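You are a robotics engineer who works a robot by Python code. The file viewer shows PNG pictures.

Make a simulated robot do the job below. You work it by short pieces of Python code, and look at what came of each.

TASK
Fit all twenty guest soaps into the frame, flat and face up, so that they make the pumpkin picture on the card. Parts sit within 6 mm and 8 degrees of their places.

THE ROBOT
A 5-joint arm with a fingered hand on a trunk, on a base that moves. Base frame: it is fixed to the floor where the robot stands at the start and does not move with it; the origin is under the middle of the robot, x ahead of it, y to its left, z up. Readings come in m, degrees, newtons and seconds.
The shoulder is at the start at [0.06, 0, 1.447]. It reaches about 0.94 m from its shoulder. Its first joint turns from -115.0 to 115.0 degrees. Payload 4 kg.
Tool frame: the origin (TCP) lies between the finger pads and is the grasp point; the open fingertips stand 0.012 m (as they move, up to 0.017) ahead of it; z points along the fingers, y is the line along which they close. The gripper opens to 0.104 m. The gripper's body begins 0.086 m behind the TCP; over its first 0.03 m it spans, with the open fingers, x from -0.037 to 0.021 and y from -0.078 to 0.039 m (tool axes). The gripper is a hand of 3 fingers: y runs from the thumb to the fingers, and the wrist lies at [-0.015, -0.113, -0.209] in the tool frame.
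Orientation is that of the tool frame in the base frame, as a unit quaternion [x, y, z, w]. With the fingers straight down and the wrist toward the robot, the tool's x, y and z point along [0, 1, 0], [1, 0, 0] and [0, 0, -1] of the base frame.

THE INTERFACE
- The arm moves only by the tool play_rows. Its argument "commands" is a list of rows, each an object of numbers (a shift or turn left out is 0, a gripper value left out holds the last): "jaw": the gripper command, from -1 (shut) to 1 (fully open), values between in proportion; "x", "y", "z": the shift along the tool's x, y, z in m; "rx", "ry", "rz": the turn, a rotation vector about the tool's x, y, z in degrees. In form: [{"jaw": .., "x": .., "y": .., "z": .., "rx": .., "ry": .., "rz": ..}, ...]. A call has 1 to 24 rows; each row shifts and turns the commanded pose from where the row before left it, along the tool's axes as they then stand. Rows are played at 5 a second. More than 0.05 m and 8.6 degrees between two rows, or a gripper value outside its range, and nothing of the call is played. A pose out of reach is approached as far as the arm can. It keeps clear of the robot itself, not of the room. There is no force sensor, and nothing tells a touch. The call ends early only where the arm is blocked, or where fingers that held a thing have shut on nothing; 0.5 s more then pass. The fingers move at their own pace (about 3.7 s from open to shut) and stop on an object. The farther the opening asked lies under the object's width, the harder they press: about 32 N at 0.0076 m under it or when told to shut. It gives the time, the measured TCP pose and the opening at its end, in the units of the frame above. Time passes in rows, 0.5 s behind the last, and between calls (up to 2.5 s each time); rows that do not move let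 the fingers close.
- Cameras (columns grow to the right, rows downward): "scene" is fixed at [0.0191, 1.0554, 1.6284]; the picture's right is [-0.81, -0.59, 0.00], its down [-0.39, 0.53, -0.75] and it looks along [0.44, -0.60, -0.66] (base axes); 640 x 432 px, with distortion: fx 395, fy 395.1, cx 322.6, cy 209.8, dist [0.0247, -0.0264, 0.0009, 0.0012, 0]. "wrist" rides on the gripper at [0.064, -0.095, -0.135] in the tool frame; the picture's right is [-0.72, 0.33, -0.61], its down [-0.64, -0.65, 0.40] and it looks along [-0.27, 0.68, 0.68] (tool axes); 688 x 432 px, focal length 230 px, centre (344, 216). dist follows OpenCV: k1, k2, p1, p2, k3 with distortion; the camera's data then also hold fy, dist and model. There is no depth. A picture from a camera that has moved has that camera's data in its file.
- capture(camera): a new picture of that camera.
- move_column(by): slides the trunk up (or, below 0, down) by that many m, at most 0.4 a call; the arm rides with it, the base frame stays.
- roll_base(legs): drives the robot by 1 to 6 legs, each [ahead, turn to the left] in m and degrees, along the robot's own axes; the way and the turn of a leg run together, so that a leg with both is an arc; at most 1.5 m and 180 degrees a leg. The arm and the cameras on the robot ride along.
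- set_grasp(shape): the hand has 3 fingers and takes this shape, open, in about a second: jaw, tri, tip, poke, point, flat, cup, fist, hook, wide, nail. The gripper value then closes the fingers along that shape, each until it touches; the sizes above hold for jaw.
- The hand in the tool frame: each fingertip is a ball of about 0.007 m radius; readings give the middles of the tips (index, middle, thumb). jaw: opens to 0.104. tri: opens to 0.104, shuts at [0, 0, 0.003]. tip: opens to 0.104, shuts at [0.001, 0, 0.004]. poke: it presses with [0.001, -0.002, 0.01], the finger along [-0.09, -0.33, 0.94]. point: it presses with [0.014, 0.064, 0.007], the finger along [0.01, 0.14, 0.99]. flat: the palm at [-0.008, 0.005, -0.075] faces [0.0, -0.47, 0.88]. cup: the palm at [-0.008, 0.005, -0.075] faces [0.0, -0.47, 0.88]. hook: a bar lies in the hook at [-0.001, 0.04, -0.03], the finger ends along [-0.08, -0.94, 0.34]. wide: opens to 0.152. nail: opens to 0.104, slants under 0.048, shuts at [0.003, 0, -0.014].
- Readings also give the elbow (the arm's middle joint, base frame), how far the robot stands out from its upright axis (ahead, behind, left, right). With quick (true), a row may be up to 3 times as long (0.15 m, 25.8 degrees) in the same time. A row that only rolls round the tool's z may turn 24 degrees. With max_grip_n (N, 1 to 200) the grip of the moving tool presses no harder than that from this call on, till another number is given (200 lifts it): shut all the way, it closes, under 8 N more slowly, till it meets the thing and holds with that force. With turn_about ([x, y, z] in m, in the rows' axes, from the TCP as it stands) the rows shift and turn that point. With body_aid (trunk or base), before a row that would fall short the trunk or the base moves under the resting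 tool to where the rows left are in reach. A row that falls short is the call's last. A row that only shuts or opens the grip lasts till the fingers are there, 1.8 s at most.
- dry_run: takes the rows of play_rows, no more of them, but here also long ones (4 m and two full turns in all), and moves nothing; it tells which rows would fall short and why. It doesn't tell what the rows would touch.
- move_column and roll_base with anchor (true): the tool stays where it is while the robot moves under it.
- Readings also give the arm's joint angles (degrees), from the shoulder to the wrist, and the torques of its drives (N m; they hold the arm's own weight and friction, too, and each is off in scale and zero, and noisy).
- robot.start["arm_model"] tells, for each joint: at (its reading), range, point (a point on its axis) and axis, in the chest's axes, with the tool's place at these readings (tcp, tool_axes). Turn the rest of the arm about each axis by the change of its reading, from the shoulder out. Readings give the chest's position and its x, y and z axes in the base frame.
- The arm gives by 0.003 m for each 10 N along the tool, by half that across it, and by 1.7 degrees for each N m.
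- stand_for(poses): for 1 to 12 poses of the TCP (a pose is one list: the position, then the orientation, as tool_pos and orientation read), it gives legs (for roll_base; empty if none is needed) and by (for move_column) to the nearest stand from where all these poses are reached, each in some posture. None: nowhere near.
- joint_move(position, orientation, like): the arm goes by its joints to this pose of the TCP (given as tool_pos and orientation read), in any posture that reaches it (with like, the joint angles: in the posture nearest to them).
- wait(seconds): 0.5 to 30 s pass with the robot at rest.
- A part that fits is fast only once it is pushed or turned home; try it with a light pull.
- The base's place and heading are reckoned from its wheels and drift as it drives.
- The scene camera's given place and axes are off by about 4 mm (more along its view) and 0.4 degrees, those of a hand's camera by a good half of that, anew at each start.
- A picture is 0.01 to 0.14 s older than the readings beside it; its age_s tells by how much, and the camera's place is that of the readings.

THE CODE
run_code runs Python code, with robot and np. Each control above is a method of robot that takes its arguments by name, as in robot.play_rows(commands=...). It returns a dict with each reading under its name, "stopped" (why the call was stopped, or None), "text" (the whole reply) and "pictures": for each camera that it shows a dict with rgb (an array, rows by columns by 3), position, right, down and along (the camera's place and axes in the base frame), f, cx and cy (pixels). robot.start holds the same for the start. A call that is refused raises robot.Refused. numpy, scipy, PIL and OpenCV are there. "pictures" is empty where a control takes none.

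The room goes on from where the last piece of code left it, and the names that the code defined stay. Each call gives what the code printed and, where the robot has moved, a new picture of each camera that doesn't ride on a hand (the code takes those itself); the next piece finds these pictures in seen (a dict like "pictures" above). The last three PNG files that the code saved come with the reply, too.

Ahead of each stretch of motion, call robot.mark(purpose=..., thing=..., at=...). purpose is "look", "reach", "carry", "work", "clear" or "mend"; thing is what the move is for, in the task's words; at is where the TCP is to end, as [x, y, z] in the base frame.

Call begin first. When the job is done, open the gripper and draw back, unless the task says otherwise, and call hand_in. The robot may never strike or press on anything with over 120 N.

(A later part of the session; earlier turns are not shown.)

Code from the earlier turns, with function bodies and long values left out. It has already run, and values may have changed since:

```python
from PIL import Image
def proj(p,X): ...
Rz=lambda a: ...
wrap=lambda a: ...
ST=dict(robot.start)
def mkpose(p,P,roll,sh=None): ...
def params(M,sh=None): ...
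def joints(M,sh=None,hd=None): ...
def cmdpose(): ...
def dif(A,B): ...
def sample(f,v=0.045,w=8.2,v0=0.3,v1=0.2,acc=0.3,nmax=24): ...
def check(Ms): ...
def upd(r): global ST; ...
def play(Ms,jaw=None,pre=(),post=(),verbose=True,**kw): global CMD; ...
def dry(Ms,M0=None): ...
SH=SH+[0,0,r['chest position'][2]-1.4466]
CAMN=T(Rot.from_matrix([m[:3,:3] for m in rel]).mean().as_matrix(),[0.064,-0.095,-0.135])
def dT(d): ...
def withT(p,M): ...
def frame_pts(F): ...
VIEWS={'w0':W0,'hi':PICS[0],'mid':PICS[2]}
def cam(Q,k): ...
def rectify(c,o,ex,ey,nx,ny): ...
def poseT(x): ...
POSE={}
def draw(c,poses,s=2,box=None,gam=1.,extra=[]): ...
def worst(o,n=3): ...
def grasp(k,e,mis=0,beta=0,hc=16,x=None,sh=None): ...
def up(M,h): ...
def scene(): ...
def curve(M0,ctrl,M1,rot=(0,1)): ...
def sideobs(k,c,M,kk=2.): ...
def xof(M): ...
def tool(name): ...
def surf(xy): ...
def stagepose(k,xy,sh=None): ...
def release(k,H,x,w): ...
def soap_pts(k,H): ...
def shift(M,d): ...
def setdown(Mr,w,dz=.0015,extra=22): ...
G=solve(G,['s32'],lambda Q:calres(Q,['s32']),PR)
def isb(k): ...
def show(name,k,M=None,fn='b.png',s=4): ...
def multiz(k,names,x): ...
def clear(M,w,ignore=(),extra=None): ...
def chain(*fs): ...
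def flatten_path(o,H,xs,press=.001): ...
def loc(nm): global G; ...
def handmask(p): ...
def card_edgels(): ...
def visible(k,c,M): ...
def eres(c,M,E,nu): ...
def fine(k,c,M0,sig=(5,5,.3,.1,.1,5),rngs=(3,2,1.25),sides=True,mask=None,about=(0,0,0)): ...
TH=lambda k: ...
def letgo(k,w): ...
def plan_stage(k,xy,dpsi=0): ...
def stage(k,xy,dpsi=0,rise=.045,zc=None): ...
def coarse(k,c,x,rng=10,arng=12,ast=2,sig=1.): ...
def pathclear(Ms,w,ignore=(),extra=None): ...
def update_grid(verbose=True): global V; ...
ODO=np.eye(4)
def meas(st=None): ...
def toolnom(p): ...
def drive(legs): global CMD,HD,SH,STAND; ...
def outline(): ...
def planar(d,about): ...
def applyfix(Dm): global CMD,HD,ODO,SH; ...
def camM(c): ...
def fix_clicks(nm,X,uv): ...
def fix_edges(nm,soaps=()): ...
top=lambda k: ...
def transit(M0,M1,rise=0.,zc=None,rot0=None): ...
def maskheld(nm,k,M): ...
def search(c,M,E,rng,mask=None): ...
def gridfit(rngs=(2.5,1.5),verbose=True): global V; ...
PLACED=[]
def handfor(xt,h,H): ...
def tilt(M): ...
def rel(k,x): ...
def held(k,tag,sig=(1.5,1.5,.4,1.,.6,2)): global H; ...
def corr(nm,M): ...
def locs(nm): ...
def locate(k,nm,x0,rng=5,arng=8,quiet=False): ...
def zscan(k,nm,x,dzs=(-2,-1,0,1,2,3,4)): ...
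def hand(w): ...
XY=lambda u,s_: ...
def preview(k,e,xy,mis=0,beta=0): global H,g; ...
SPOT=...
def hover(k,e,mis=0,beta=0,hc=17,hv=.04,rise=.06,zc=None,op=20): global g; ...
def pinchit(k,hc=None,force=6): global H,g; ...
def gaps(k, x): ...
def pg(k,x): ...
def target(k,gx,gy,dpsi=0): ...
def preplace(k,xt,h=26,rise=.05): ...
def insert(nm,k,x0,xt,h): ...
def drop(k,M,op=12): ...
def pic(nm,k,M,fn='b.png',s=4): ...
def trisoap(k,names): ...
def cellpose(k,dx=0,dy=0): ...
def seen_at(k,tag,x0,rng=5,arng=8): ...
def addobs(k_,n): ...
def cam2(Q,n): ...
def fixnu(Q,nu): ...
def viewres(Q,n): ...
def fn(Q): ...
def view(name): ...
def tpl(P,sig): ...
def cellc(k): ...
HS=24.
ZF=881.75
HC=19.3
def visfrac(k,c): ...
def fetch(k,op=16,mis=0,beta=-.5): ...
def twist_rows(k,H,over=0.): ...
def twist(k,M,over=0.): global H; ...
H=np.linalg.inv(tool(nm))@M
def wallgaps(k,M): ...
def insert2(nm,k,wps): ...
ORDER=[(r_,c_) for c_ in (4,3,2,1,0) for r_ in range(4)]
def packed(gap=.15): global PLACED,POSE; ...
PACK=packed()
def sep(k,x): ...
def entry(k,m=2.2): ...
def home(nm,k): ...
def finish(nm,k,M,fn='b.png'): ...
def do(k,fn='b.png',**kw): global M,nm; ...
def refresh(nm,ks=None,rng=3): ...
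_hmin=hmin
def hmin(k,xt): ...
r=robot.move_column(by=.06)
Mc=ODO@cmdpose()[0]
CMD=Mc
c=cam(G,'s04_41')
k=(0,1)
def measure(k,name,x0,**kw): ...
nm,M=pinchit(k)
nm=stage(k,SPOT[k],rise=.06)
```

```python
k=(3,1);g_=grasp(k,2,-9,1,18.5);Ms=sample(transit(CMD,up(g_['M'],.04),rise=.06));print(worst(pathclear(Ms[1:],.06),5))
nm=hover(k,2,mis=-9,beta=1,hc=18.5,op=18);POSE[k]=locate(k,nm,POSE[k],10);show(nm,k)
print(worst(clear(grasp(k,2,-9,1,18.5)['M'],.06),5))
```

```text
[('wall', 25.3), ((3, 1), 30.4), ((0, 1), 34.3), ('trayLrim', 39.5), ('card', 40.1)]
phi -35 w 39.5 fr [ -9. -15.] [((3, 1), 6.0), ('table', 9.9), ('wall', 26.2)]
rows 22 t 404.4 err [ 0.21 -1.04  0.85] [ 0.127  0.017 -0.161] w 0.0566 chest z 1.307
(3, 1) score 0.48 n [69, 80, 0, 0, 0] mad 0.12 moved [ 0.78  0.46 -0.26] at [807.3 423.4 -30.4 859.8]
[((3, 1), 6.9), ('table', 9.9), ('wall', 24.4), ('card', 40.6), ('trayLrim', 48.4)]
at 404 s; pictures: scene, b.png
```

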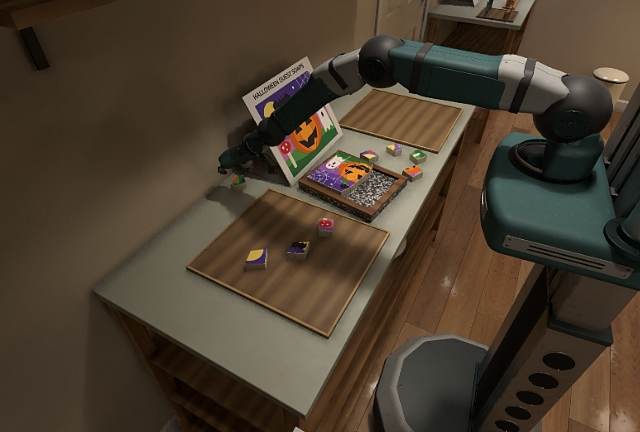

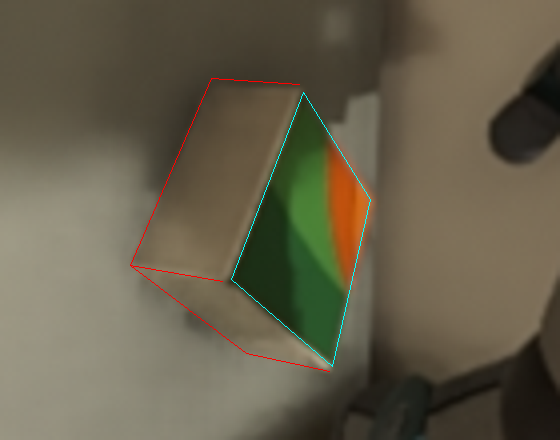

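```python
nm,M=pinchit(k)
nm=stage(k,SPOT[k],dpsi=-1,rise=.05);show(nm,k,fn='a.png');print('yaw left',wrap(POSE[k][2]-stagepose(k,POSE[k][:2])[2]))
k=(0,1);do(k,'b.png')
```

```text
rows 6 t 407.3 err [ 1.03 -0.31  0.14] [-0.09  -0.162  0.09 ] w 0.0345 chest z 1.307
w 39.5 [ 0.95  0.69 -0.54 -0.23  0.12 -0.92] [63, 43, 0, 31, 18] 0.17 tips z [18.3 20.1] [-3.3 -6.4]
[(2, 43.9, array([  -7.,   63.,  100.,  -14., -117.]), [('trayL', 0.5), ('table', 8.5)])]
carry [('trayL', 28.8), ('trayLrim', 31.2), ('table', 36.8)]
end [((0, 1), 40.3), ((0, 0), 48.8), ((2, 0), 71.2)]
rows 21 t 412.3 err [-1.13  0.09 -0.1 ] [ 0.027 -0.031  0.041] w 0.0595 chest z 1.307
(3, 1) score 0.4 n [70, 80, 0, 0, 0] mad 0.17 moved [-3.77  4.71 -2.18] at [606.9 471.1  32.2 867.8]
yaw left -3.724855956490984
phi 6 w 41.0 fr [ 2. -2.] [((0, 1), 7.4), ('trayL', 10.7), ('table', 18.7)]
rows 18 t 416.4 err [-0.23 -0.12  0.62] [-0.006  0.167  0.081] w 0.057 chest z 1.307
(0, 1) score 0.35 n [48, 47, 0, 0, 0] mad 0.18 moved [ 0.89 -0.77 -0.03] at [473.2 534.4  32.  867.8]
rows 6 t 419.2 err [-0.52  0.14  0.52] [-0.096  0.164  0.108] w 0.0353 chest z 1.307
w 41.0 [-0.33  0.5   0.11  0.31 -0.41 -0.  ] [43, 47, 0, 23, 16] 0.23 tips z [19.2 19.7] [-4.6 -6.5]
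tilt [ 0.6 -0.2] target rel [-0.71 -1.13  0.    0.  ]
rows 10 t 421.7 err [ 0.43  0.71 -1.53] [ 0.216 -0.27  -0.108] w 0.0342 chest z 1.307
p01_124 loc [ 0.16 -0.05  0.73  0.11 -0.01 -0.01] 8 held [ 0.05  0.1  -0.07  0.57 -0.26  0.67] [44, 44, 0, 23, 14] 0.19 rel [-0.03  0.43  0.67 27.82] tilt [ 1.3 -0.5]

h 14.25 entry [-0.71 -1.73] ff 0 tilt [ 1.8 -0.5]
rows 6 t 423.3 err [1.43 0.22 0.11] [ 0.084  0.25  -0.086] w 0.0358 chest z 1.307
q01_125 loc [ 0.55 -0.77  1.1   0.13  0.02 -0.02] 8 held [ 0.29  0.39  0.11  0.62  0.1  -0.69] [45, 46, 0, 24, 16] 0.19 rel [ 2.86  0.77 -0.82 14.47] tilt [ 2.5 -0.1]

[((0, 2), [-0.0, -0.6]), ('wall', [1.0, 0.4])] (array([42.2, 36.7,  1. ,  0.4]), array([13.6, 13.9, 15.5, 15.4]))
Traceback (most recent call last):
  File "code105", line 4, in <module>
    k=(0,1);do(k,'b.png')
            ~~^^^^^^^^^^^
  File "code98", line 16, in do
    nm,M=fetch(k,**kw);nm,M=preplace(k,entry(k),h=29);pic(nm,k,M,fn);nm,M=home(nm,k);nm=finish(nm,k,M,fn)
                                                                                        ~~~~~~^^^^^^^^^^^
  File "code98", line 12, in finish
    assert wg.min()>.6 and hz.max()<19.5 and abs(r_[:2]).max()<3 and abs(r_[2])<3
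           ^^^^^^^^^^^^^^^^^^^^^^^^^^^^^^^^^^^^^^^^^^^^^^^^^^^^^^^^^^^^^^^^^^^^^^
AssertionError
at 423 s; pictures: scene, a.png, b.png
```

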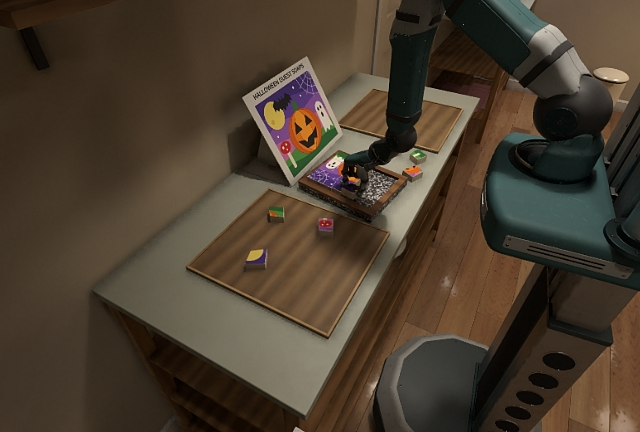

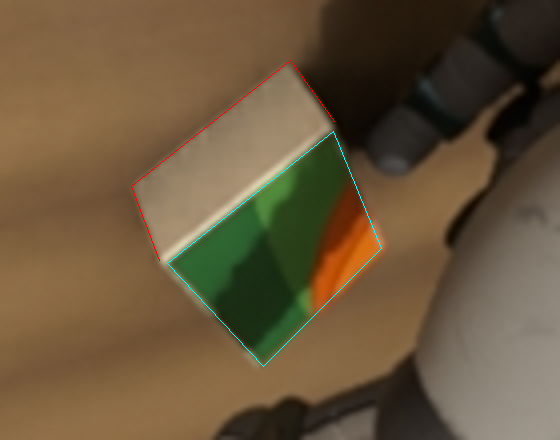

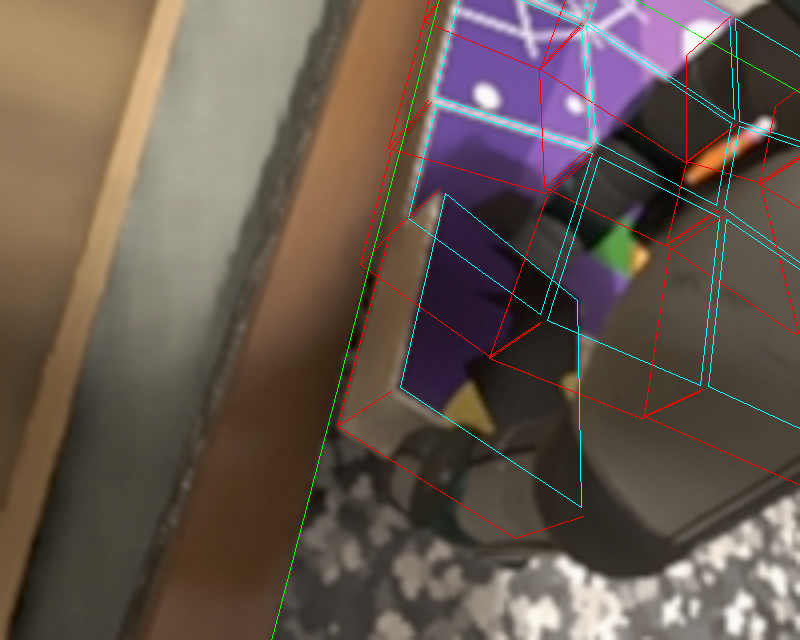

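```python
play([shift(CMD,np.array([-.0005,-.0018,0]))]);nm,M=held(k,'q');print(wallgaps(k,M))
nm=finish(nm,k,M,'a.png')
k=(1,1);do(k,'b.png')
```

```text
rows 1 t 424.1 err [ 1.22 -0.58 -0.79] [-0.098  0.112  0.148] w 0.0358 chest z 1.307
q01_126 loc [ 0.54 -0.67  0.58  0.12 -0.02 -0.03] 8 held [-0.03  0.13  0.07  0.24  0.44 -0.71] [45, 47, 0, 24, 14] 0.25 rel [ 2.02 -1.31 -1.62 14.53] tilt [2.6 0.4]
(array([43.9, 39. ,  3.5,  2.3]), array([13.8, 13.8, 15.3, 15.6]))
(0, 1) score 0.35 n [49, 48, 0, 0, 0] mad 0.29 moved [-0.8  -0.75 -0.73] rel [ 1.22 -2.07 -2.36]

[ 0.49 -0.83  0.44  0.09 -0.02 -0.03] [((0, 2), [1.7, -0.1]), ('wall', [4.6, 2.8])]
phi -5 w 43.3 fr [-1.  1.] [((1, 1), 7.2), ('table', 10.7), ('frame', 27.2)]
rows 9 t 427.5 err [ 0.72 -0.06 -0.78] [ 0.163  0.112 -0.011] w 0.0589 chest z 1.307
(1, 1) score 0.38 n [70, 60, 0, 0, 0] mad 0.08 moved [-0.21  0.23 -0.2 ] at [556.3  48.9 -18.2 859.8]
rows 6 t 430.5 err [ 0.71 -0.09 -1.18] [-0.07   0.103  0.287] w 0.0394 chest z 1.307
w 43.3 [ 1.23 -0.22 -0.24 -0.06 -0.04 -0.9 ] [58, 42, 0, 21, 16] 0.2 tips z [18.7 18.9] [-4.2 -5.9]
tilt [-1.6  0. ] target rel [-4.84 -4.27  0.    0.  ]
rows 9 t 433.0 err [ 1.57  0.84 -0.3 ] [ 0.014  0.049 -0.092] w 0.0367 chest z 1.307
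p11_130 loc [-0.04 -0.56  1.12  0.09 -0.03 -0.02] 4 held [-0.64 -0.6  -0.1  -0.51 -0.23 -0.22] [57, 29, 0, 26, 18] 0.13 rel [-4.64 -5.28 -0.26 28.02] tilt [-2.1 -0. ]

h 14.75 entry [-4.84 -4.09] ff 1.1 tilt [-1.4  0. ]
rows 9 t 435.1 err [-1.12 -0.4   0.82] [ 0.039 -0.091 -0.103] w 0.0364 chest z 1.307
q11_131 loc [-0.08 -0.06  0.88  0.1  -0.03 -0.04] 5 held [ 0.21 -0.5   0.19 -0.99 -0.22  1.77] [53, 30, 0, 8, 14] 0.09 rel [ 2.05  0.82  1.66 15.34] tilt [-2.4 -0.1]
(0, 1) [1.1, 0.6, 1.5] (2.4); 
[((1, 2), [-0.2, 1.1]), ((0, 1), [0.4, 0.5])] (array([42.6, 81.3, 36.6, 43.9]), array([16. , 16. , 14.2, 14.4]))
(1, 1) score 0.28 n [67, 51, 0, 0, 0] mad 0.11 moved [-0.97 -0.51  0.31] rel [1.09 0.3  1.98]
(0, 1) [0.9, 0.9, 0.0] (0.4); 
[ 0.23  0.21  0.88  0.09 -0.03 -0.02] [((1, 2), [0.7, 2.2]), ((0, 1), [0.6, 2.0])]
at 436 s; pictures: scene, a.png, b.png
```

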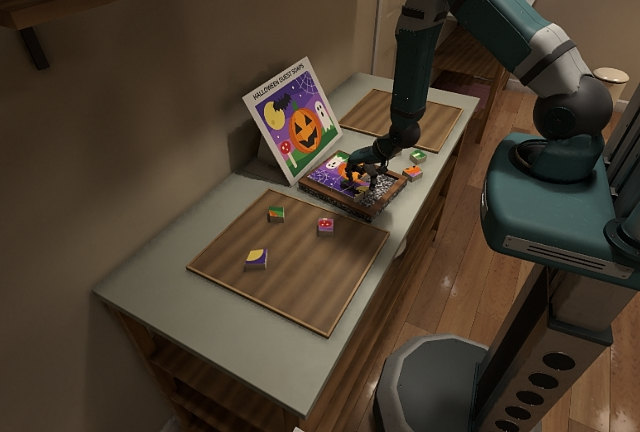

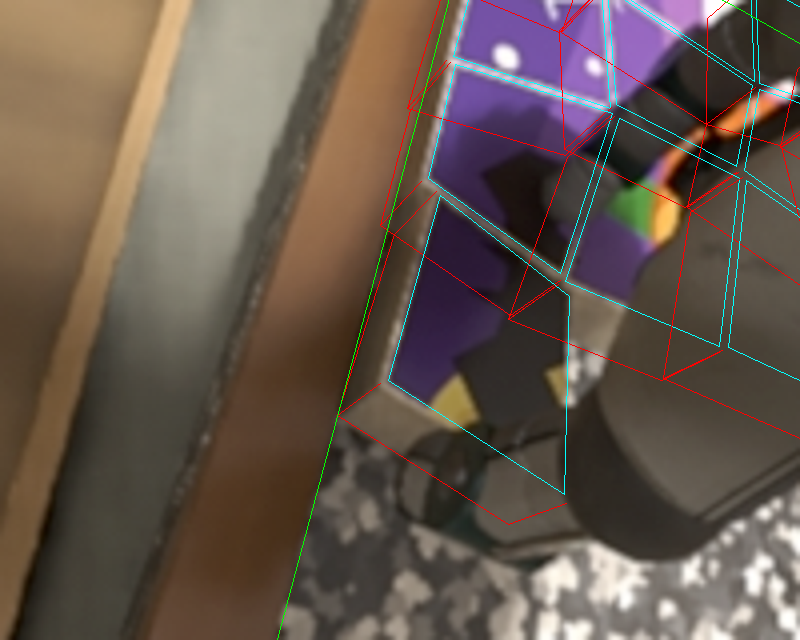

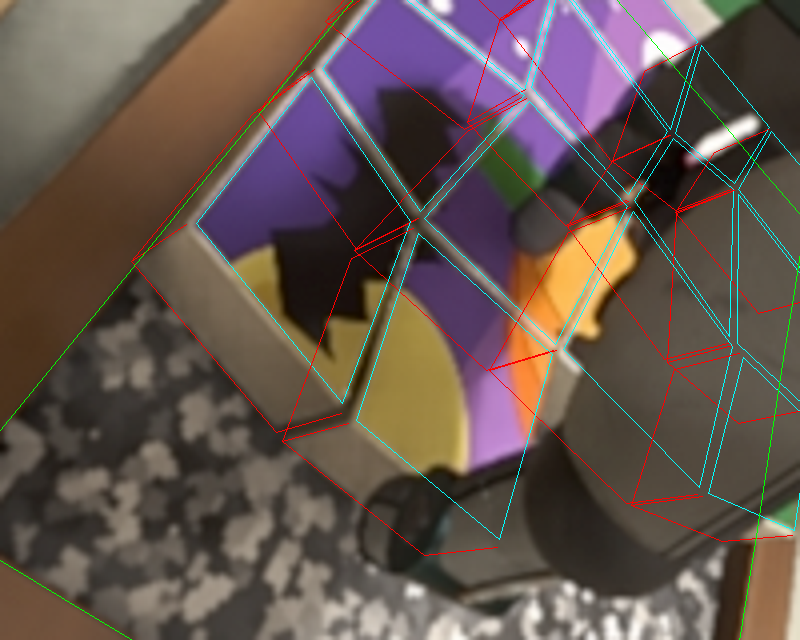

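```python
HC=19.8
k=(2,1);do(k,'a.png')
k=(3,1);do(k,'b.png')
print({k_:rel(k_,POSE[k_])[:3].round(1).tolist() for k_ in PLACED})
```

```text
phi -12 w 41.4 fr [ 3. -3.] [((2, 1), 7.3), ('table', 11.3), ('frame', 26.6)]
rows 8 t 438.5 err [-0.44 -0.52  0.49] [ 0.139  0.058 -0.031] w 0.0578 chest z 1.307
(2, 1) score 0.34 n [121, 64, 0, 0, 0] mad 0.08 moved [-0.07 -0.06  0.08] at [395.4  50.9 -20.3 859.8]
rows 6 t 441.3 err [ 0.94  0.34 -0.51] [ 0.206  0.033 -0.113] w 0.0362 chest z 1.307
w 41.4 [ 0.07 -0.21 -0.03 -0.23 -0.2   0.19] [97, 40, 0, 29, 17] 0.1 tips z [18.4 19.9] [-3.9 -6.5]
tilt [ 0.5 -0. ] target rel [-4.14 -2.13  0.    0.  ]
rows 8 t 443.4 err [ 1.36 -1.42  0.41] [-0.054  0.035  0.018] w 0.0354 chest z 1.307
p21_135 loc [-0.17 -0.18  1.28  0.05 -0.07 -0.07] 2 held [-0.34  0.11  0.15  0.24 -0.86  0.03] [95, 36, 0, 30, 18] 0.1 rel [-3.43 -2.73  0.12 28.01] tilt [ 0.6 -0.8]

h 15.0 entry [-4.14 -2.65] ff -0.1 tilt [ 1.5 -0. ]
rows 8 t 445.4 err [ 1.35  0.08 -0.03] [ 0.076 -0.09  -0.023] w 0.0354 chest z 1.307
q21_136 loc [-0.19 -0.46  0.56  0.01 -0.01  0.04] 3 held [-0.04 -0.05  0.11 -0.95 -0.04  0.12] [95, 35, 0, 14, 11] 0.09 rel [ 2.45  2.61  0.17 15.48] tilt [ 0.5 -0.1]
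(1, 1) [1.2, 2.0, -0.1] (1.7); 
[((2, 2), [0.6, 0.7]), ((1, 1), [0.0, 0.3])] (array([45. , 42. , 80.6, 42.4]), array([15.2, 15.2, 15.8, 15.7]))
(2, 1) score 0.31 n [117, 54, 0, 0, 0] mad 0.13 moved [-0.56  0.07  0.31] rel [1.89 2.68 0.47]

[ 0.05 -0.31  0.47 -0.   -0.08 -0.11] [((2, 2), [1.1, 1.2]), ((1, 1), [0.0, 0.3])]
phi -24 w 40.2 fr [-5.  5.] [((3, 1), 7.6), ('trayL', 11.7), ('table', 19.7)]
rows 10 t 449.2 err [ 1.57 -0.72  1.41] [ 0.099 -0.111 -0.066] w 0.0549 chest z 1.307
(3, 1) score 0.42 n [70, 80, 0, 0, 0] mad 0.14 moved [ 0.46 -0.67  0.26] at [607.4 470.4  32.4 867.8]
rows 6 t 452.0 err [0.63 0.34 2.01] [-0.105 -0.034  0.217] w 0.034 chest z 1.307
w 40.2 [ 1.08  0.21 -0.13  0.08 -0.08 -0.36] [69, 52, 0, 36, 17] 0.14 tips z [20.8 22.1] [-4.1 -7.4]
tilt [-3.6 -0.8] target rel [-0.23  1.05  0.    0.  ]
rows 13 t 455.0 err [ 0.19  0.13 -1.09] [0.053 0.218 0.006] w 0.0336 chest z 1.307
p31_140 loc [ 0.36 -0.03  0.14 -0.05 -0.03 -0.06] 3 held [ 0.25 -0.02 -0.45  0.67  0.4   0.37] [70, 56, 0, 35, 17] 0.16 rel [ 0.31  0.55  0.38 27.61] tilt [-2.9 -0.3]

h 12.8 entry [-0.24  1.08] ff 1.4 tilt [-2.1 -0.5]
rows 6 t 456.6 err [-0.41 -0.22  0.44] [ 0.061  0.115 -0.241] w 0.0333 chest z 1.307
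q31_141 loc [ 0.2  -0.31  0.65  0.03  0.   -0.09] 3 held [-0.44  0.19  0.23 -0.44 -0.33  0.23] [70, 54, 0, 26, 16] 0.13 rel [ 2.25  2.62  0.1  13.71] tilt [-2.6 -0.6]

[('wall', [4.0, 4.0]), ((3, 2), [-0.7, 0.5]), ((2, 1), [0.9, 0.8])] (array([ 4. ,  4.1, 41.3, 44.8]), array([14.5, 15. , 13.2, 12.6]))
(3, 1) score 0.35 n [70, 68, 0, 0, 0] mad 0.21 moved [-0.7   0.28 -0.11] rel [ 1.56  2.9  -0.  ]

[ 0.3  -0.27  0.66  0.03  0.   -0.08] [('wall', [4.3, 4.3]), ((3, 2), [-0.1, 1.1]), ((2, 1), [0.7, 0.5])]
{(1, 4): [1.9, 1.4, -0.1], (0, 4): [1.6, 1.3, -0.2], (2, 4): [2.0, 1.9, -0.2], (3, 4): [1.7, 2.6, 0.7], (0, 3): [0.8, 1.4, -1.0], (1, 3): [3.1, 2.3, -1.2], (2, 3): [2.0, 2.3, -1.1], (3, 3): [2.2, 2.0, -0.1], (0, 2): [1.6, 0.6, -0.0], (1, 2): [1.8, 1.2, 0.0], (2, 2): [2.2, 1.2, 0.2], (3, 2): [2.3, -0.8, -1.7], (0, 1): [0.4, 1.2, 0.5], (1, 1): [1.0, 2.2, 0.1], (2, 1): [1.8, 2.8, 0.3], (3, 1): [1.6, 2.9, -0.0]}
at 458 s; pictures: scene, a.png, b.png
```

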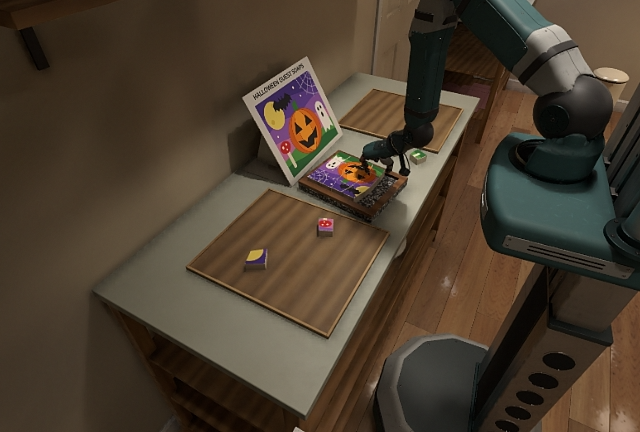

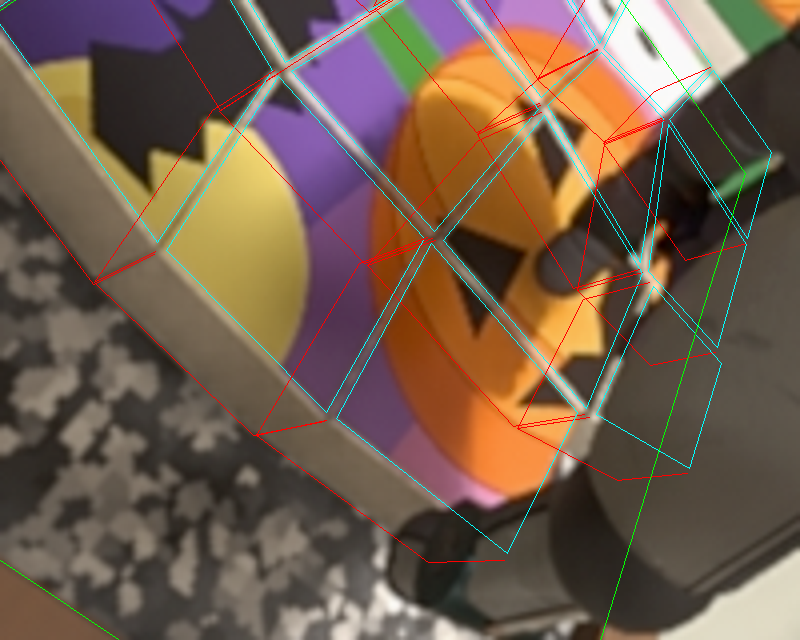

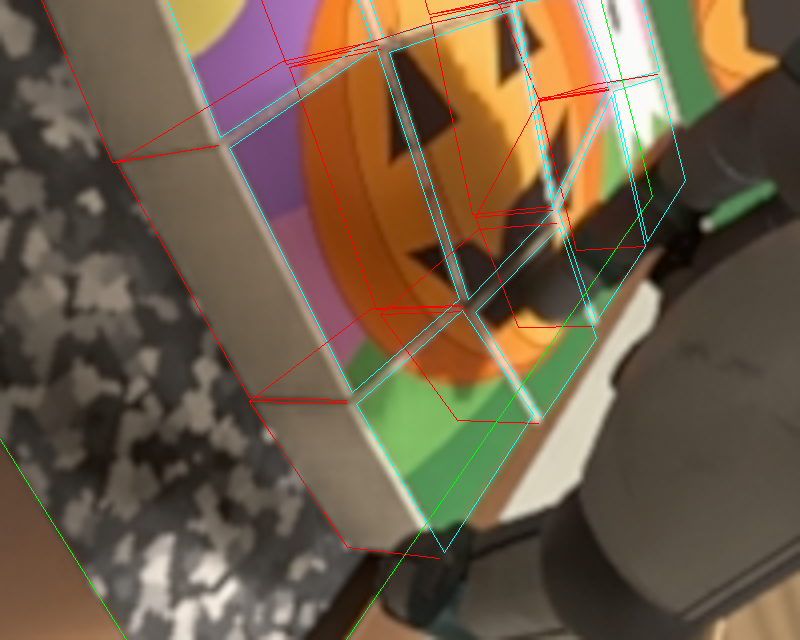

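```python
HC=19.5
for r_ in range(4): PACK[(r_,0)]=cellpose((r_,0),2.6,[.7,1.5,2.1,2.6][r_])
k=(0,0);do(k,'a.png')
k=(1,0);do(k,'b.png')
```

```text
phi 1 w 44.4 fr [ 6. -6.] [((0, 0), 7.2), ('trayL', 10.8), ('table', 18.8)]
rows 14 t 461.1 err [ 0.5   1.19 -0.6 ] [-0.097  0.119 -0.144] w 0.0606 chest z 1.307
(0, 0) score 0.35 n [34, 52, 0, 0, 0] mad 0.17 moved [-0.41  1.55 -1.6 ] at [534.9 624.5  34.5 867.8]
rows 6 t 464.1 err [-0.11  0.25  0.31] [-0.128 -0.021  0.117] w 0.0388 chest z 1.307
w 44.4 [ 0.07 -1.2  -0.04  0.14 -0.29  0.85] [32, 43, 0, 25, 18] 0.21 tips z [19.8 19.9] [-4.8 -6.7]
tilt [-1.2  0.2] target rel [-1.97 -1.13  0.    0.  ]
rows 13 t 467.2 err [ 1.17  0.01 -0.67] [-0.046  0.011  0.226] w 0.0382 chest z 1.307
p00_145 loc [ 0.07 -0.99  0.69  0.08 -0.05 -0.05] 1 held [-0.15 -0.05  0.16  0.19 -0.37  0.27] [32, 35, 0, 25, 16] 0.15 rel [-2.88 -0.99  0.46 28.67] tilt [-1.1 -0.1]

h 13.75 entry [-1.97 -1.13] ff 0 tilt [-0.7  0.1]
rows 6 t 468.9 err [ 0.93 -0.46 -0.76] [ 0.071  0.094 -0.162] w 0.0388 chest z 1.307
q00_146 loc [-0.45 -0.77  0.56  0.1  -0.03  0.01] 2 held [-0.51  0.34  0.06 -0.05 -0.3   0.42] [32, 32, 0, 25, 15] 0.19 rel [ 2.03 -1.1   0.24 13.64] tilt [-0.7 -0.1]

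[((0, 1), [-1.3, -1.5]), ('wall', [2.3, 2.6]), ('wall', [3.6, 3.8])] (array([ 3.8, 44. ,  2.3,  2.6]), array([14. , 13.9, 13.4, 13.3]))
(0, 0) score 0.34 n [34, 50, 0, 0, 0] mad 0.19 moved [-0.39  2.25 -2.03] rel [ 1.63  1.15 -1.79]
(0, 1) [1.5, 1.1, 1.0] (1.2); 
[-0.49 -0.61  0.44  0.09 -0.03  0.01] [((0, 1), [1.6, -0.5]), ('wall', [1.1, -0.5]), ('wall', [4.0, 2.4])]
phi -7 w 38.8 fr [ 2. -2.] [((1, 0), 7.5), ('table', 10.9), ((3, 0), 16.2)]
rows 11 t 472.7 err [-0.02 -0.04 -1.07] [-0.124  0.231  0.367] w 0.0556 chest z 1.307
(1, 0) score 0.36 n [43, 66, 0, 0, 0] mad 0.26 moved [-0.06  0.09 -0.47] at [504.9 -34.4 -27.4 859.8]
rows 6 t 475.7 err [ 1.43 -1.03 -0.88] [-0.205 -0.034  0.179] w 0.0357 chest z 1.307
w 38.8 [ 1.28 -0.02  0.05 -0.15 -0.22  1.  ] [42, 37, 0, 27, 16] 0.12 tips z [18.  18.7] [-4.3 -6.6]
tilt [-0.7  0. ] target rel [-5.6  -1.63  0.    0.  ]
rows 11 t 478.4 err [-0.08 -0.36  1.22] [-0.102 -0.12   0.112] w 0.034 chest z 1.307
p10_150 loc [-0.3  -1.21  0.05 -0.03 -0.12 -0.11] 0 held [ 0.01  0.19 -0.04 -0.21  0.15 -0.02] [43, 41, 0, 27, 18] 0.14 rel [-6.78 -2.01  0.16 29.68] tilt [-1.1  0.1]

h 14.5 entry [-1.06 -1.17] ff 0.6 tilt [-0.5  0. ]
rows 8 t 480.3 err [-2.02 -0.16  0.79] [-0.156 -0.216  0.042] w 0.034 chest z 1.307
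q10_151 loc [-0.31 -0.77  0.38 -0.02 -0.08 -0.08] 0 held [-0.07  0.03  0.03  0.1   0.21 -0.2 ] [43, 34, 0, 18, 12] 0.16 rel [ 2.05  1.39 -0.01 14.46] tilt [-0.5  0.1]
(0, 0) [1.0, 0.4, 0.2] (0.8); 
[((1, 1), [-0.4, -0.5]), ((0, 0), [0.0, -0.1]), ('wall', [3.7, 3.7])] (array([ 3.7, 41.3, 42.8,  3.7]), array([14.6, 14.6, 14.2, 14.3]))
(1, 0) score 0.25 n [43, 59, 2, 0, 0] mad 0.18 moved [-0.04 -0.88  0.69] rel [2.02 0.51 0.69]
(1, 1) [2.4, 1.8, 0.1] (1.4); 
[-0.29 -0.57  0.53 -0.01 -0.04 -0.03] [((1, 1), [0.8, 1.2]), ((0, 0), [0.6, 1.1]), ('wall', [3.5, 3.9])]
at 481 s; pictures: scene, a.png, b.png
```

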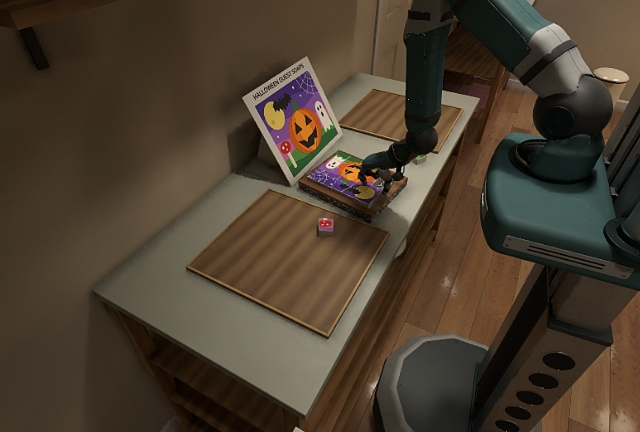

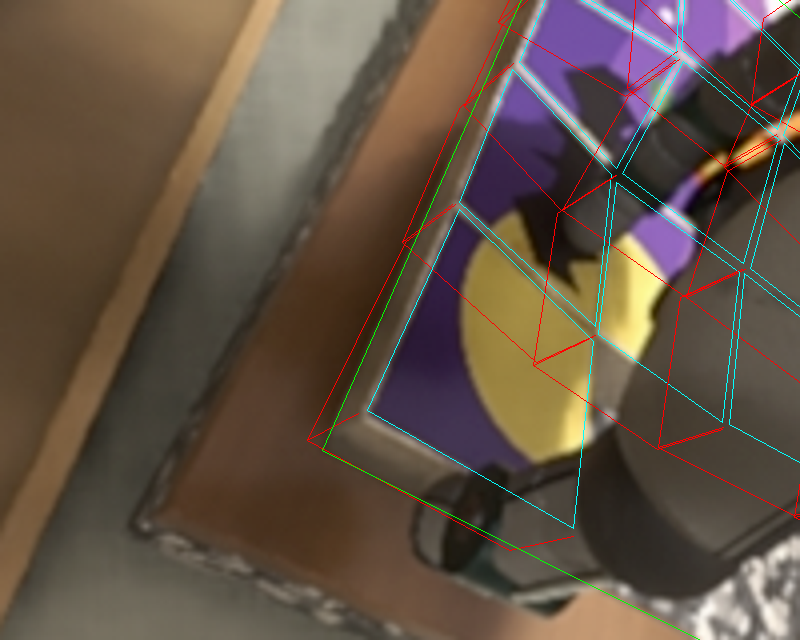

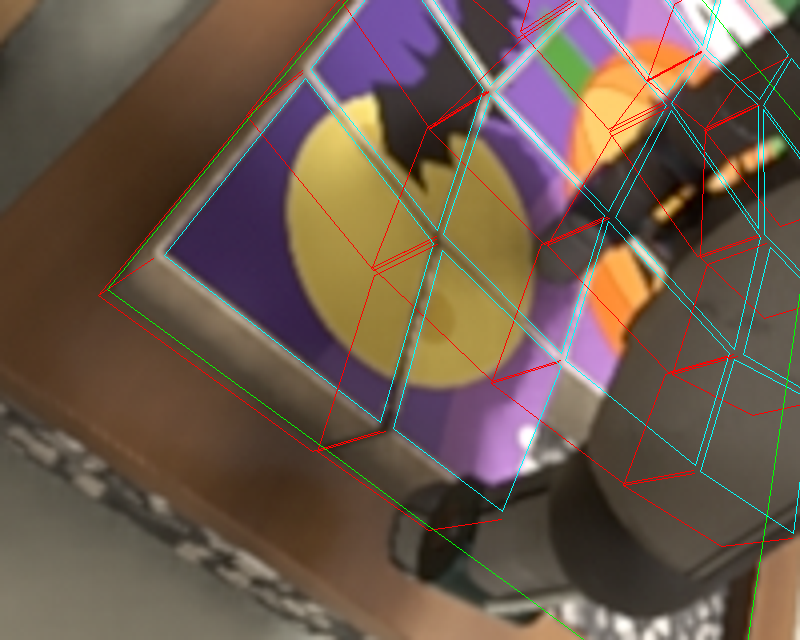

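```python
k=(2,0);do(k,'a.png')
k=(3,0);do(k,'b.png')
```

```text
phi -15 w 38.8 fr [-1.  1.] [((2, 0), 7.5), ('trayL', 11.1), ('table', 19.1)]
rows 8 t 483.5 err [ 0.05 -1.4  -0.58] [-0.143  0.043 -0.008] w 0.0546 chest z 1.307
(2, 0) score 0.49 n [125, 62, 5, 0, 0] mad 0.17 moved [0.47 0.76 0.28] at [469.7 427.5  33.7 867.8]
rows 6 t 486.2 err [-1.11 -0.75  0.73] [ 0.086  0.08  -0.268] w 0.0335 chest z 1.307
w 38.8 [-1.45  0.16 -0.29  0.36 -0.42  0.29] [100, 46, 0, 32, 18] 0.2 tips z [19.2 20.6] [-4.6 -6.5]
tilt [2.1 0. ] target rel [ 0.27 -1.25  0.    0.  ]
rows 10 t 488.9 err [ 0.21 -0.3  -1.12] [-0.043  0.052  0.167] w 0.033 chest z 1.307
p20_155 loc [-0.05 -0.33  0.18  0.06 -0.06 -0.05] 0 held [ 0.31  0.04 -0.26  0.15 -0.83 -0.09] [100, 39, 0, 31, 17] 0.16 rel [ 0.57 -0.46  0.03 28.29] tilt [ 2.2 -0.7]
(0, 0) [1.7, 1.3, -1.9] (0.9); 
h 13.5 entry [ 0.26 -2.1 ] ff 0.8 tilt [2.9 0.1]
rows 6 t 490.4 err [ 0.69 -1.61 -0.97] [ 0.077 -0.155 -0.086] w 0.0333 chest z 1.307
q20_156 loc [-0.09 -0.48  0.28  0.05 -0.06  0.  ] 0 held [ 0.19 -0.4   0.26 -0.68  0.28  1.44] [100, 41, 0, 19, 13] 0.2 rel [ 2.45  1.66  1.4  13.55] tilt [2.1 0.2]

[((2, 1), [-0.3, 0.6]), ((1, 0), [-0.3, -0.2]), ('wall', [3.4, 4.6])] (array([ 4.6, 44.8, 41.1,  3.4]), array([12.9, 12.6, 14.4, 14.6]))
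(2, 0) score 0.42 n [120, 51, 3, 0, 0] mad 0.14 moved [-0.7  -0.26 -1.  ] rel [1.75 1.4  0.4 ]

[ 0.01 -0.38  0.23  0.05 -0.05 -0.  ] [((2, 1), [1.0, 1.2]), ((1, 0), [0.5, 0.4]), ('wall', [3.2, 3.5])]
phi -22 w 42.9 fr [-4.  4.] [((3, 0), 7.3), ('table', 11.3), ('trayRrim', 46.9)]
rows 9 t 493.8 err [ 1.64 -1.48  0.75] [0.023 0.073 0.105] w 0.0575 chest z 1.307
(3, 0) score 0.58 n [53, 73, 5, 0, 0] mad 0.13 moved [-0.16  0.07 -0.  ] at [421.1 -41.  -19.8 859.8]
rows 6 t 496.7 err [ 1.5  -1.05 -0.05] [0.025 0.073 0.109] w 0.0379 chest z 1.307
w 42.9 [ 1.12 -0.44 -0.35 -0.1  -0.36 -0.11] [53, 37, 4, 33, 14] 0.19 tips z [18.8 20.1] [-4.2 -7.1]
tilt [0.9 0.1] target rel [ 0.18 -0.29  0.    0.  ]
rows 9 t 499.0 err [ 0.49 -0.01  0.05] [-0.035  0.051  0.021] w 0.0375 chest z 1.307
p30_160 loc [-0.51 -0.52  1.02  0.06 -0.08 -0.01] 0 held [ 0.15 -0.   -0.23 -0.28 -0.06 -0.23] [52, 34, 5, 33, 15] 0.16 rel [-0.33 -0.82 -0.22 28.09] tilt [0.5 0.1]

h 13.75 entry [ 0.18 -0.51] ff 0.1 tilt [0.8 0.1]
rows 6 t 500.6 err [ 0.19 -1.01  0.59] [ 0.046 -0.213 -0.208] w 0.0373 chest z 1.307
q30_161 loc [-0.26 -0.42  0.83  0.03 -0.04  0.04] 0 held [-0.28  0.36  0.24 -0.6  -0.39  0.38] [53, 37, 5, 22, 13] 0.22 rel [ 2.65  2.94  0.38 13.99] tilt [ 0.2 -0.4]

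[('wall', [4.2, 4.5]), ((3, 1), [-0.6, -0.3]), ((2, 0), [-0.0, -0.4]), ('wall', [4.2, 4.4])] (array([ 4.2,  4.5, 44.4,  4.2]), array([13.8, 14.1, 14.2, 13.9]))
(3, 0) score 0.42 n [53, 58, 5, 0, 0] mad 0.17 moved [-0.43 -0.45 -0.59] rel [ 2.23  2.49 -0.21]

[-0.15 -0.26  0.75  0.02 -0.07  0.05] [('wall', [3.9, 3.8]), ((3, 1), [0.2, 0.0]), ((2, 0), [0.6, -0.0]), ('wall', [4.0, 3.8])]
at 502 s; pictures: scene, a.png, b.png
```

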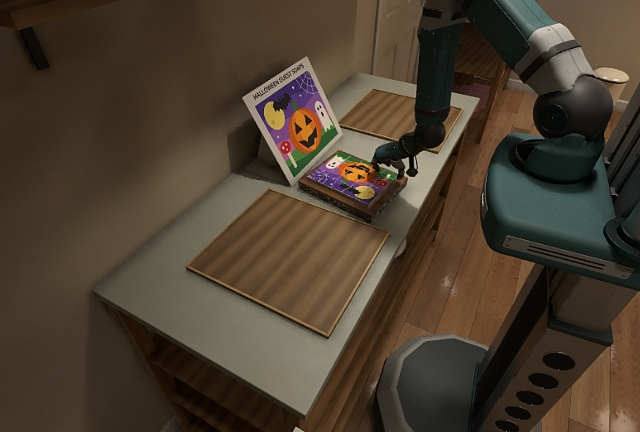

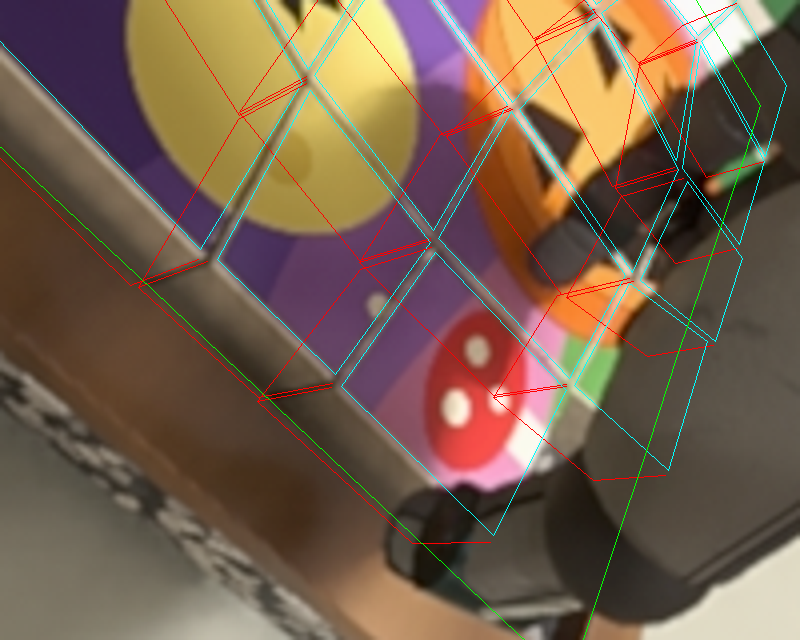

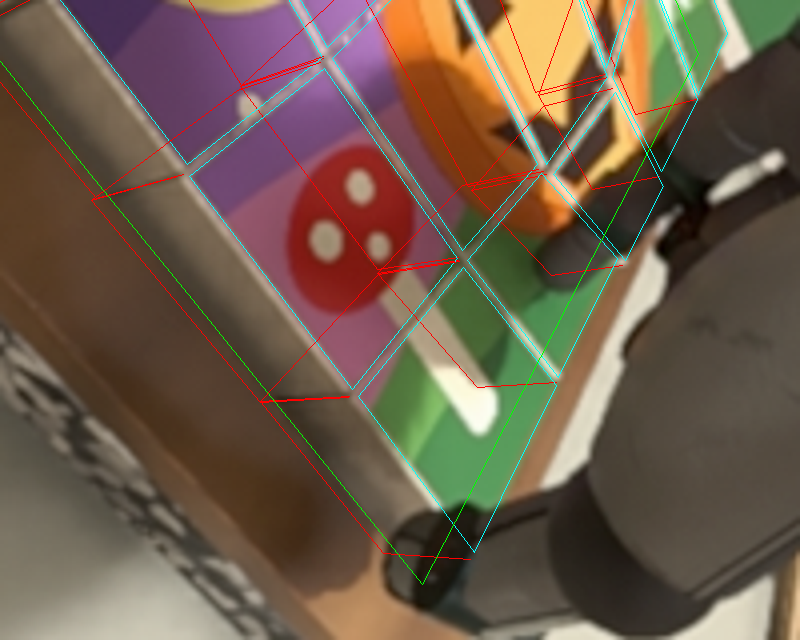

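```python
M1=mkpose(np.array([.44,.085,1.06]),143,0)
cc_=withT(VIEWS[nm],M1@CAMN@dT(G['mount']));print(proj(cc_,frame_pts(G['F'])[1]+[0,0,.014]).round())
Ms=sample(curve(CMD,[CMD[:3,3]+[0,0,.08]],M1,(.15,1)));print(worst(pathclear(Ms[1:],.104)));check(Ms);dry(Ms)
robot.mark(purpose='clear',thing='the filled frame',at=M1[:3,3].tolist())
play(Ms,jaw={1:1.0})
nm='end';view(nm);locs(nm);c=cam(G,nm);print(G[nm].round(2),ST['gripper_width'])
for k_ in ORDER:
    v=visfrac(k_,c)
    if v>.5:
        POSE[k_]=locate(k_,nm,POSE[k_],3,4,quiet=True);M,info=fine(k_,c,poseT(POSE[k_]),sig=(2,2,.5,5,5,3),sides=False,about=(0,0,HS),rngs=(1.5,1.25))
    r_=rel(k_,POSE[k_]);print(k_,round(v,2),r_[:3].round(1),'off %.1f mm'%np.hypot(*r_[:2]),tilt(M) if v>.5 else '')
S9=scene()
def pictureview(c):
    Fm=G['F'];R=Rz(Fm[2]);o=(np.array([Fm[0],Fm[1],ZF+HS])+R@[-140,115,0])/1000
    return np.clip(rectify(c,o,R[:,0]*.0004,-R[:,1]*.0004,700,575)[0],0,255).astype(np.uint8)
Image.fromarray(np.hstack([pictureview(c),pictureview(S9)])).save('a.png')
Image.fromarray(c['rgb']).resize((1376,864),Image.BICUBIC).save('b.png')
draw(S9,{},3,(160,45,480,345),.85,outline()).save('c.png')
```

```text
[[-112.  353.]
 [ 218.  331.]
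 [ 241.  163.]
 [  61.  103.]]
[((3, 1), 49.2), ((3, 2), 49.3), ((2, 2), 52.9)]
rows 8 t 503.9 err [-0.06 -0.04  0.51] [ 0.101  0.059 -0.147] w 0.097 chest z 1.307
[-0.29 -0.57 -0.02 -0.06 -0.04 -0.08] 0.097
(0, 4) 1.0 [ 1.8  1.2 -0.3] off 2.2 mm [-0.  -0.5]
(1, 4) 1.0 [ 1.8  1.4 -0.1] off 2.3 mm [-0.2 -1.4]
(2, 4) 1.0 [ 1.8  2.4 -0.1] off 3.0 mm [-1.8 -0.4]
(3, 4) 1.0 [1.6 2.6 1.2] off 3.1 mm [-1.5 -0.3]
(0, 3) 1.0 [ 1.2  1.4 -0.6] off 1.8 mm [2.3 2.4]
(1, 3) 1.0 [ 2.5  2.4 -0.3] off 3.5 mm [-1.3  2.9]
(2, 3) 1.0 [ 2.1  2.6 -0.9] off 3.3 mm [ 0.2 -0.3]
(3, 3) 1.0 [ 1.7  2.2 -0.6] off 2.8 mm [0.6 3. ]
(0, 2) 0.93 [1.9 0.6 0.6] off 2.0 mm [1.3 4.6]
(1, 2) 1.0 [ 1.7  1.3 -0.2] off 2.2 mm [-1.3 -0.1]
(2, 2) 1.0 [2.1 1.5 0.1] off 2.6 mm [-0.3  0.6]
(3, 2) 1.0 [ 2.5 -0.5 -1.3] off 2.5 mm [-0.6  1.6]
(0, 1) 0.62 [1.6 1.1 0. ] off 2.0 mm [-0.  -0.5]
(1, 1) 1.0 [ 2.   2.2 -0.1] off 3.0 mm [0.  1.4]
(2, 1) 1.0 [1.9 3.  0.1] off 3.5 mm [-0.1 -1. ]
(3, 1) 1.0 [2.1 3.4 0.4] off 3.9 mm [-4.9  3.5]
(0, 0) 0.29 [ 1.7  1.  -1.6] off 2.0 mm 
(1, 0) 1.0 [1.8 1.5 0.4] off 2.3 mm [-3.2 -0.7]
(2, 0) 1.0 [1.7 2.5 0.7] off 3.0 mm [-2.8 -3.8]
(3, 0) 1.0 [2.1 3.1 0.3] off 3.7 mm [-4.4  4. ]
at 510 s; pictures: scene, a.png, b.png, c.png
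```

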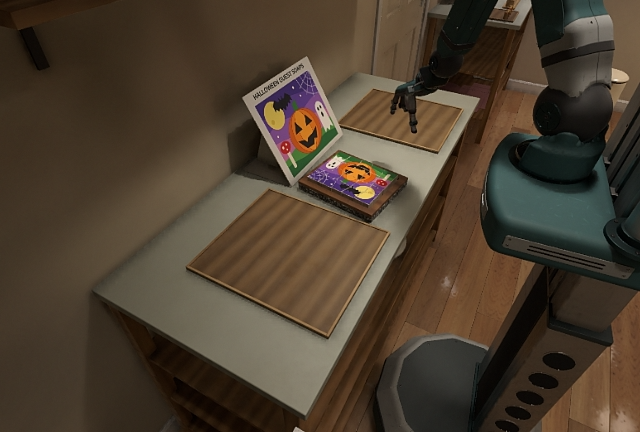

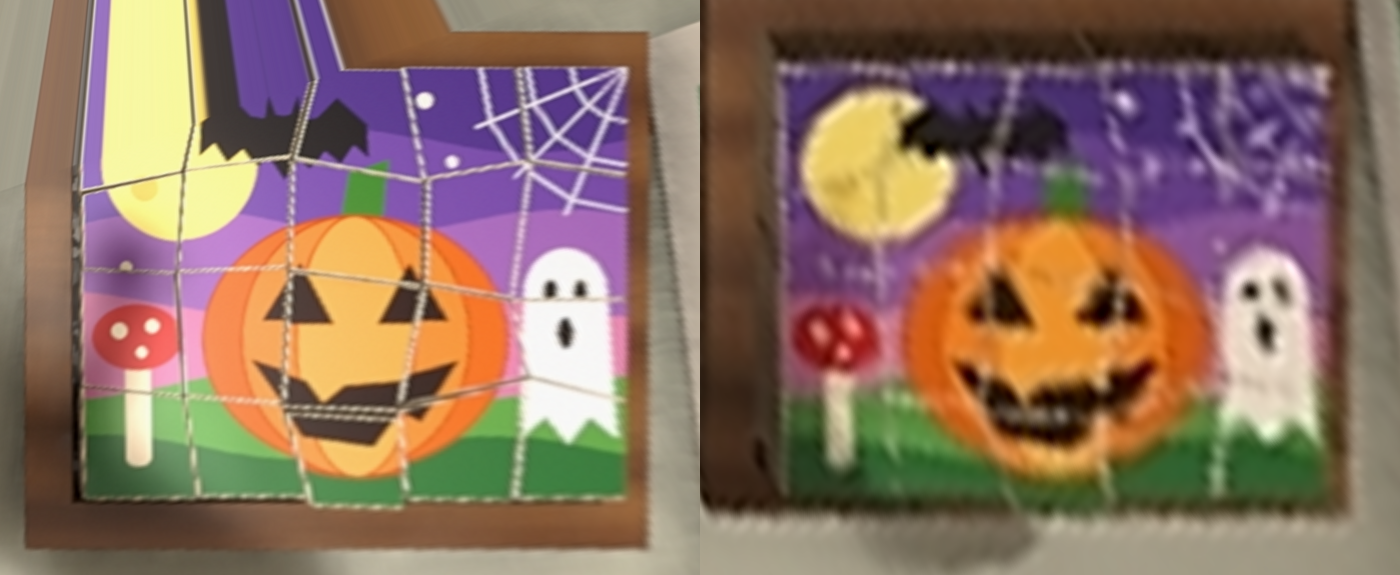

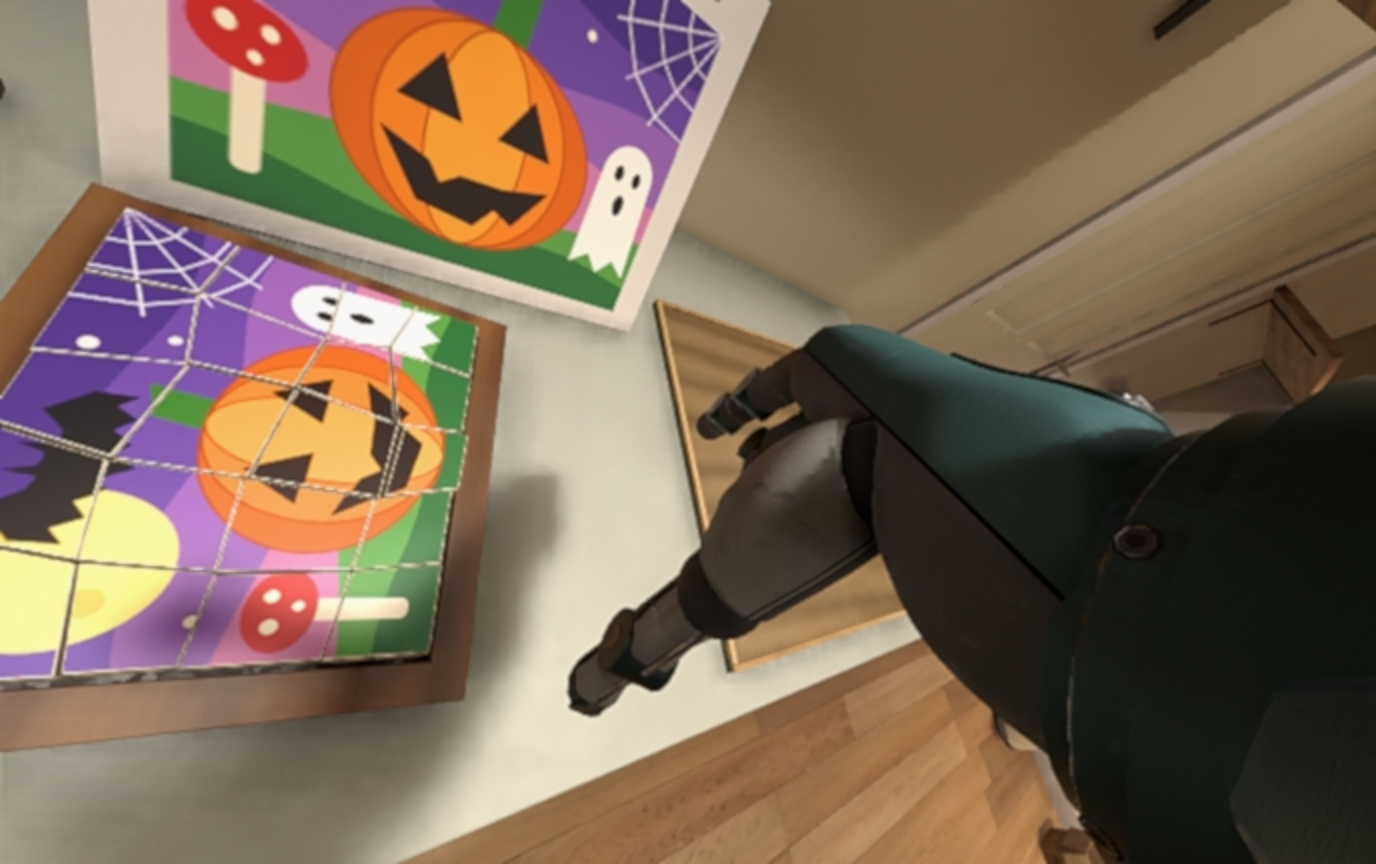

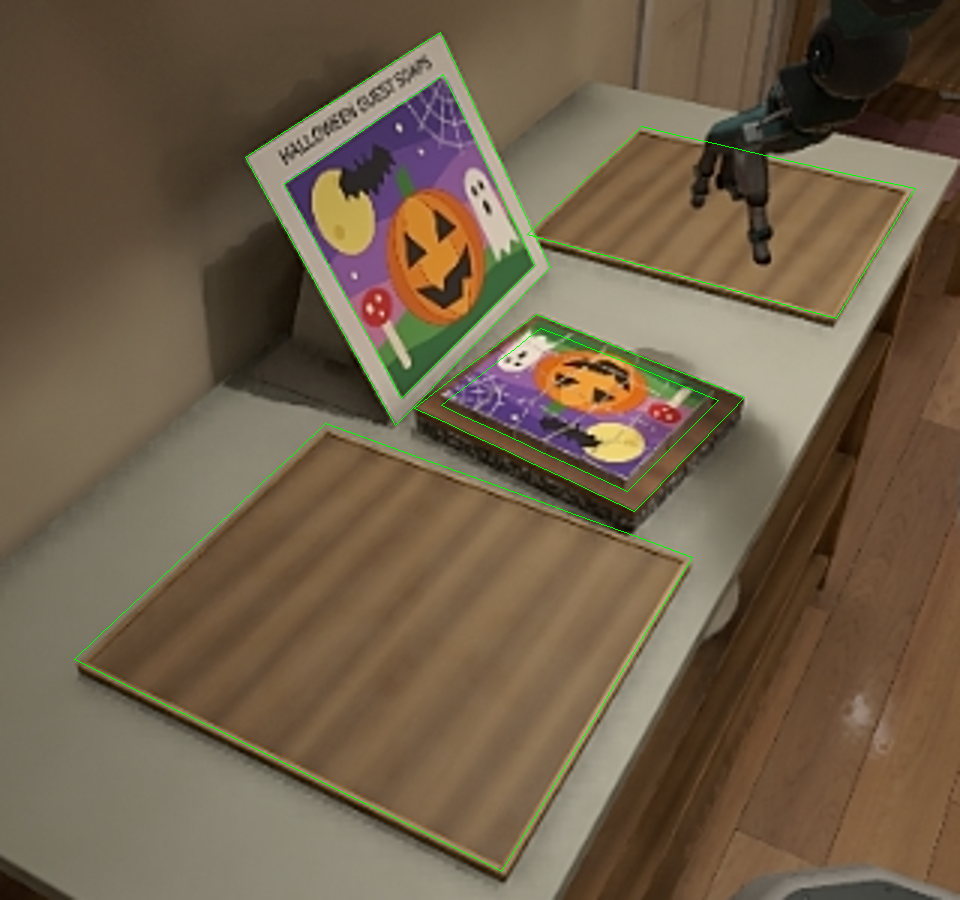

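Request:
hand_in()

```text
Handed in.
```

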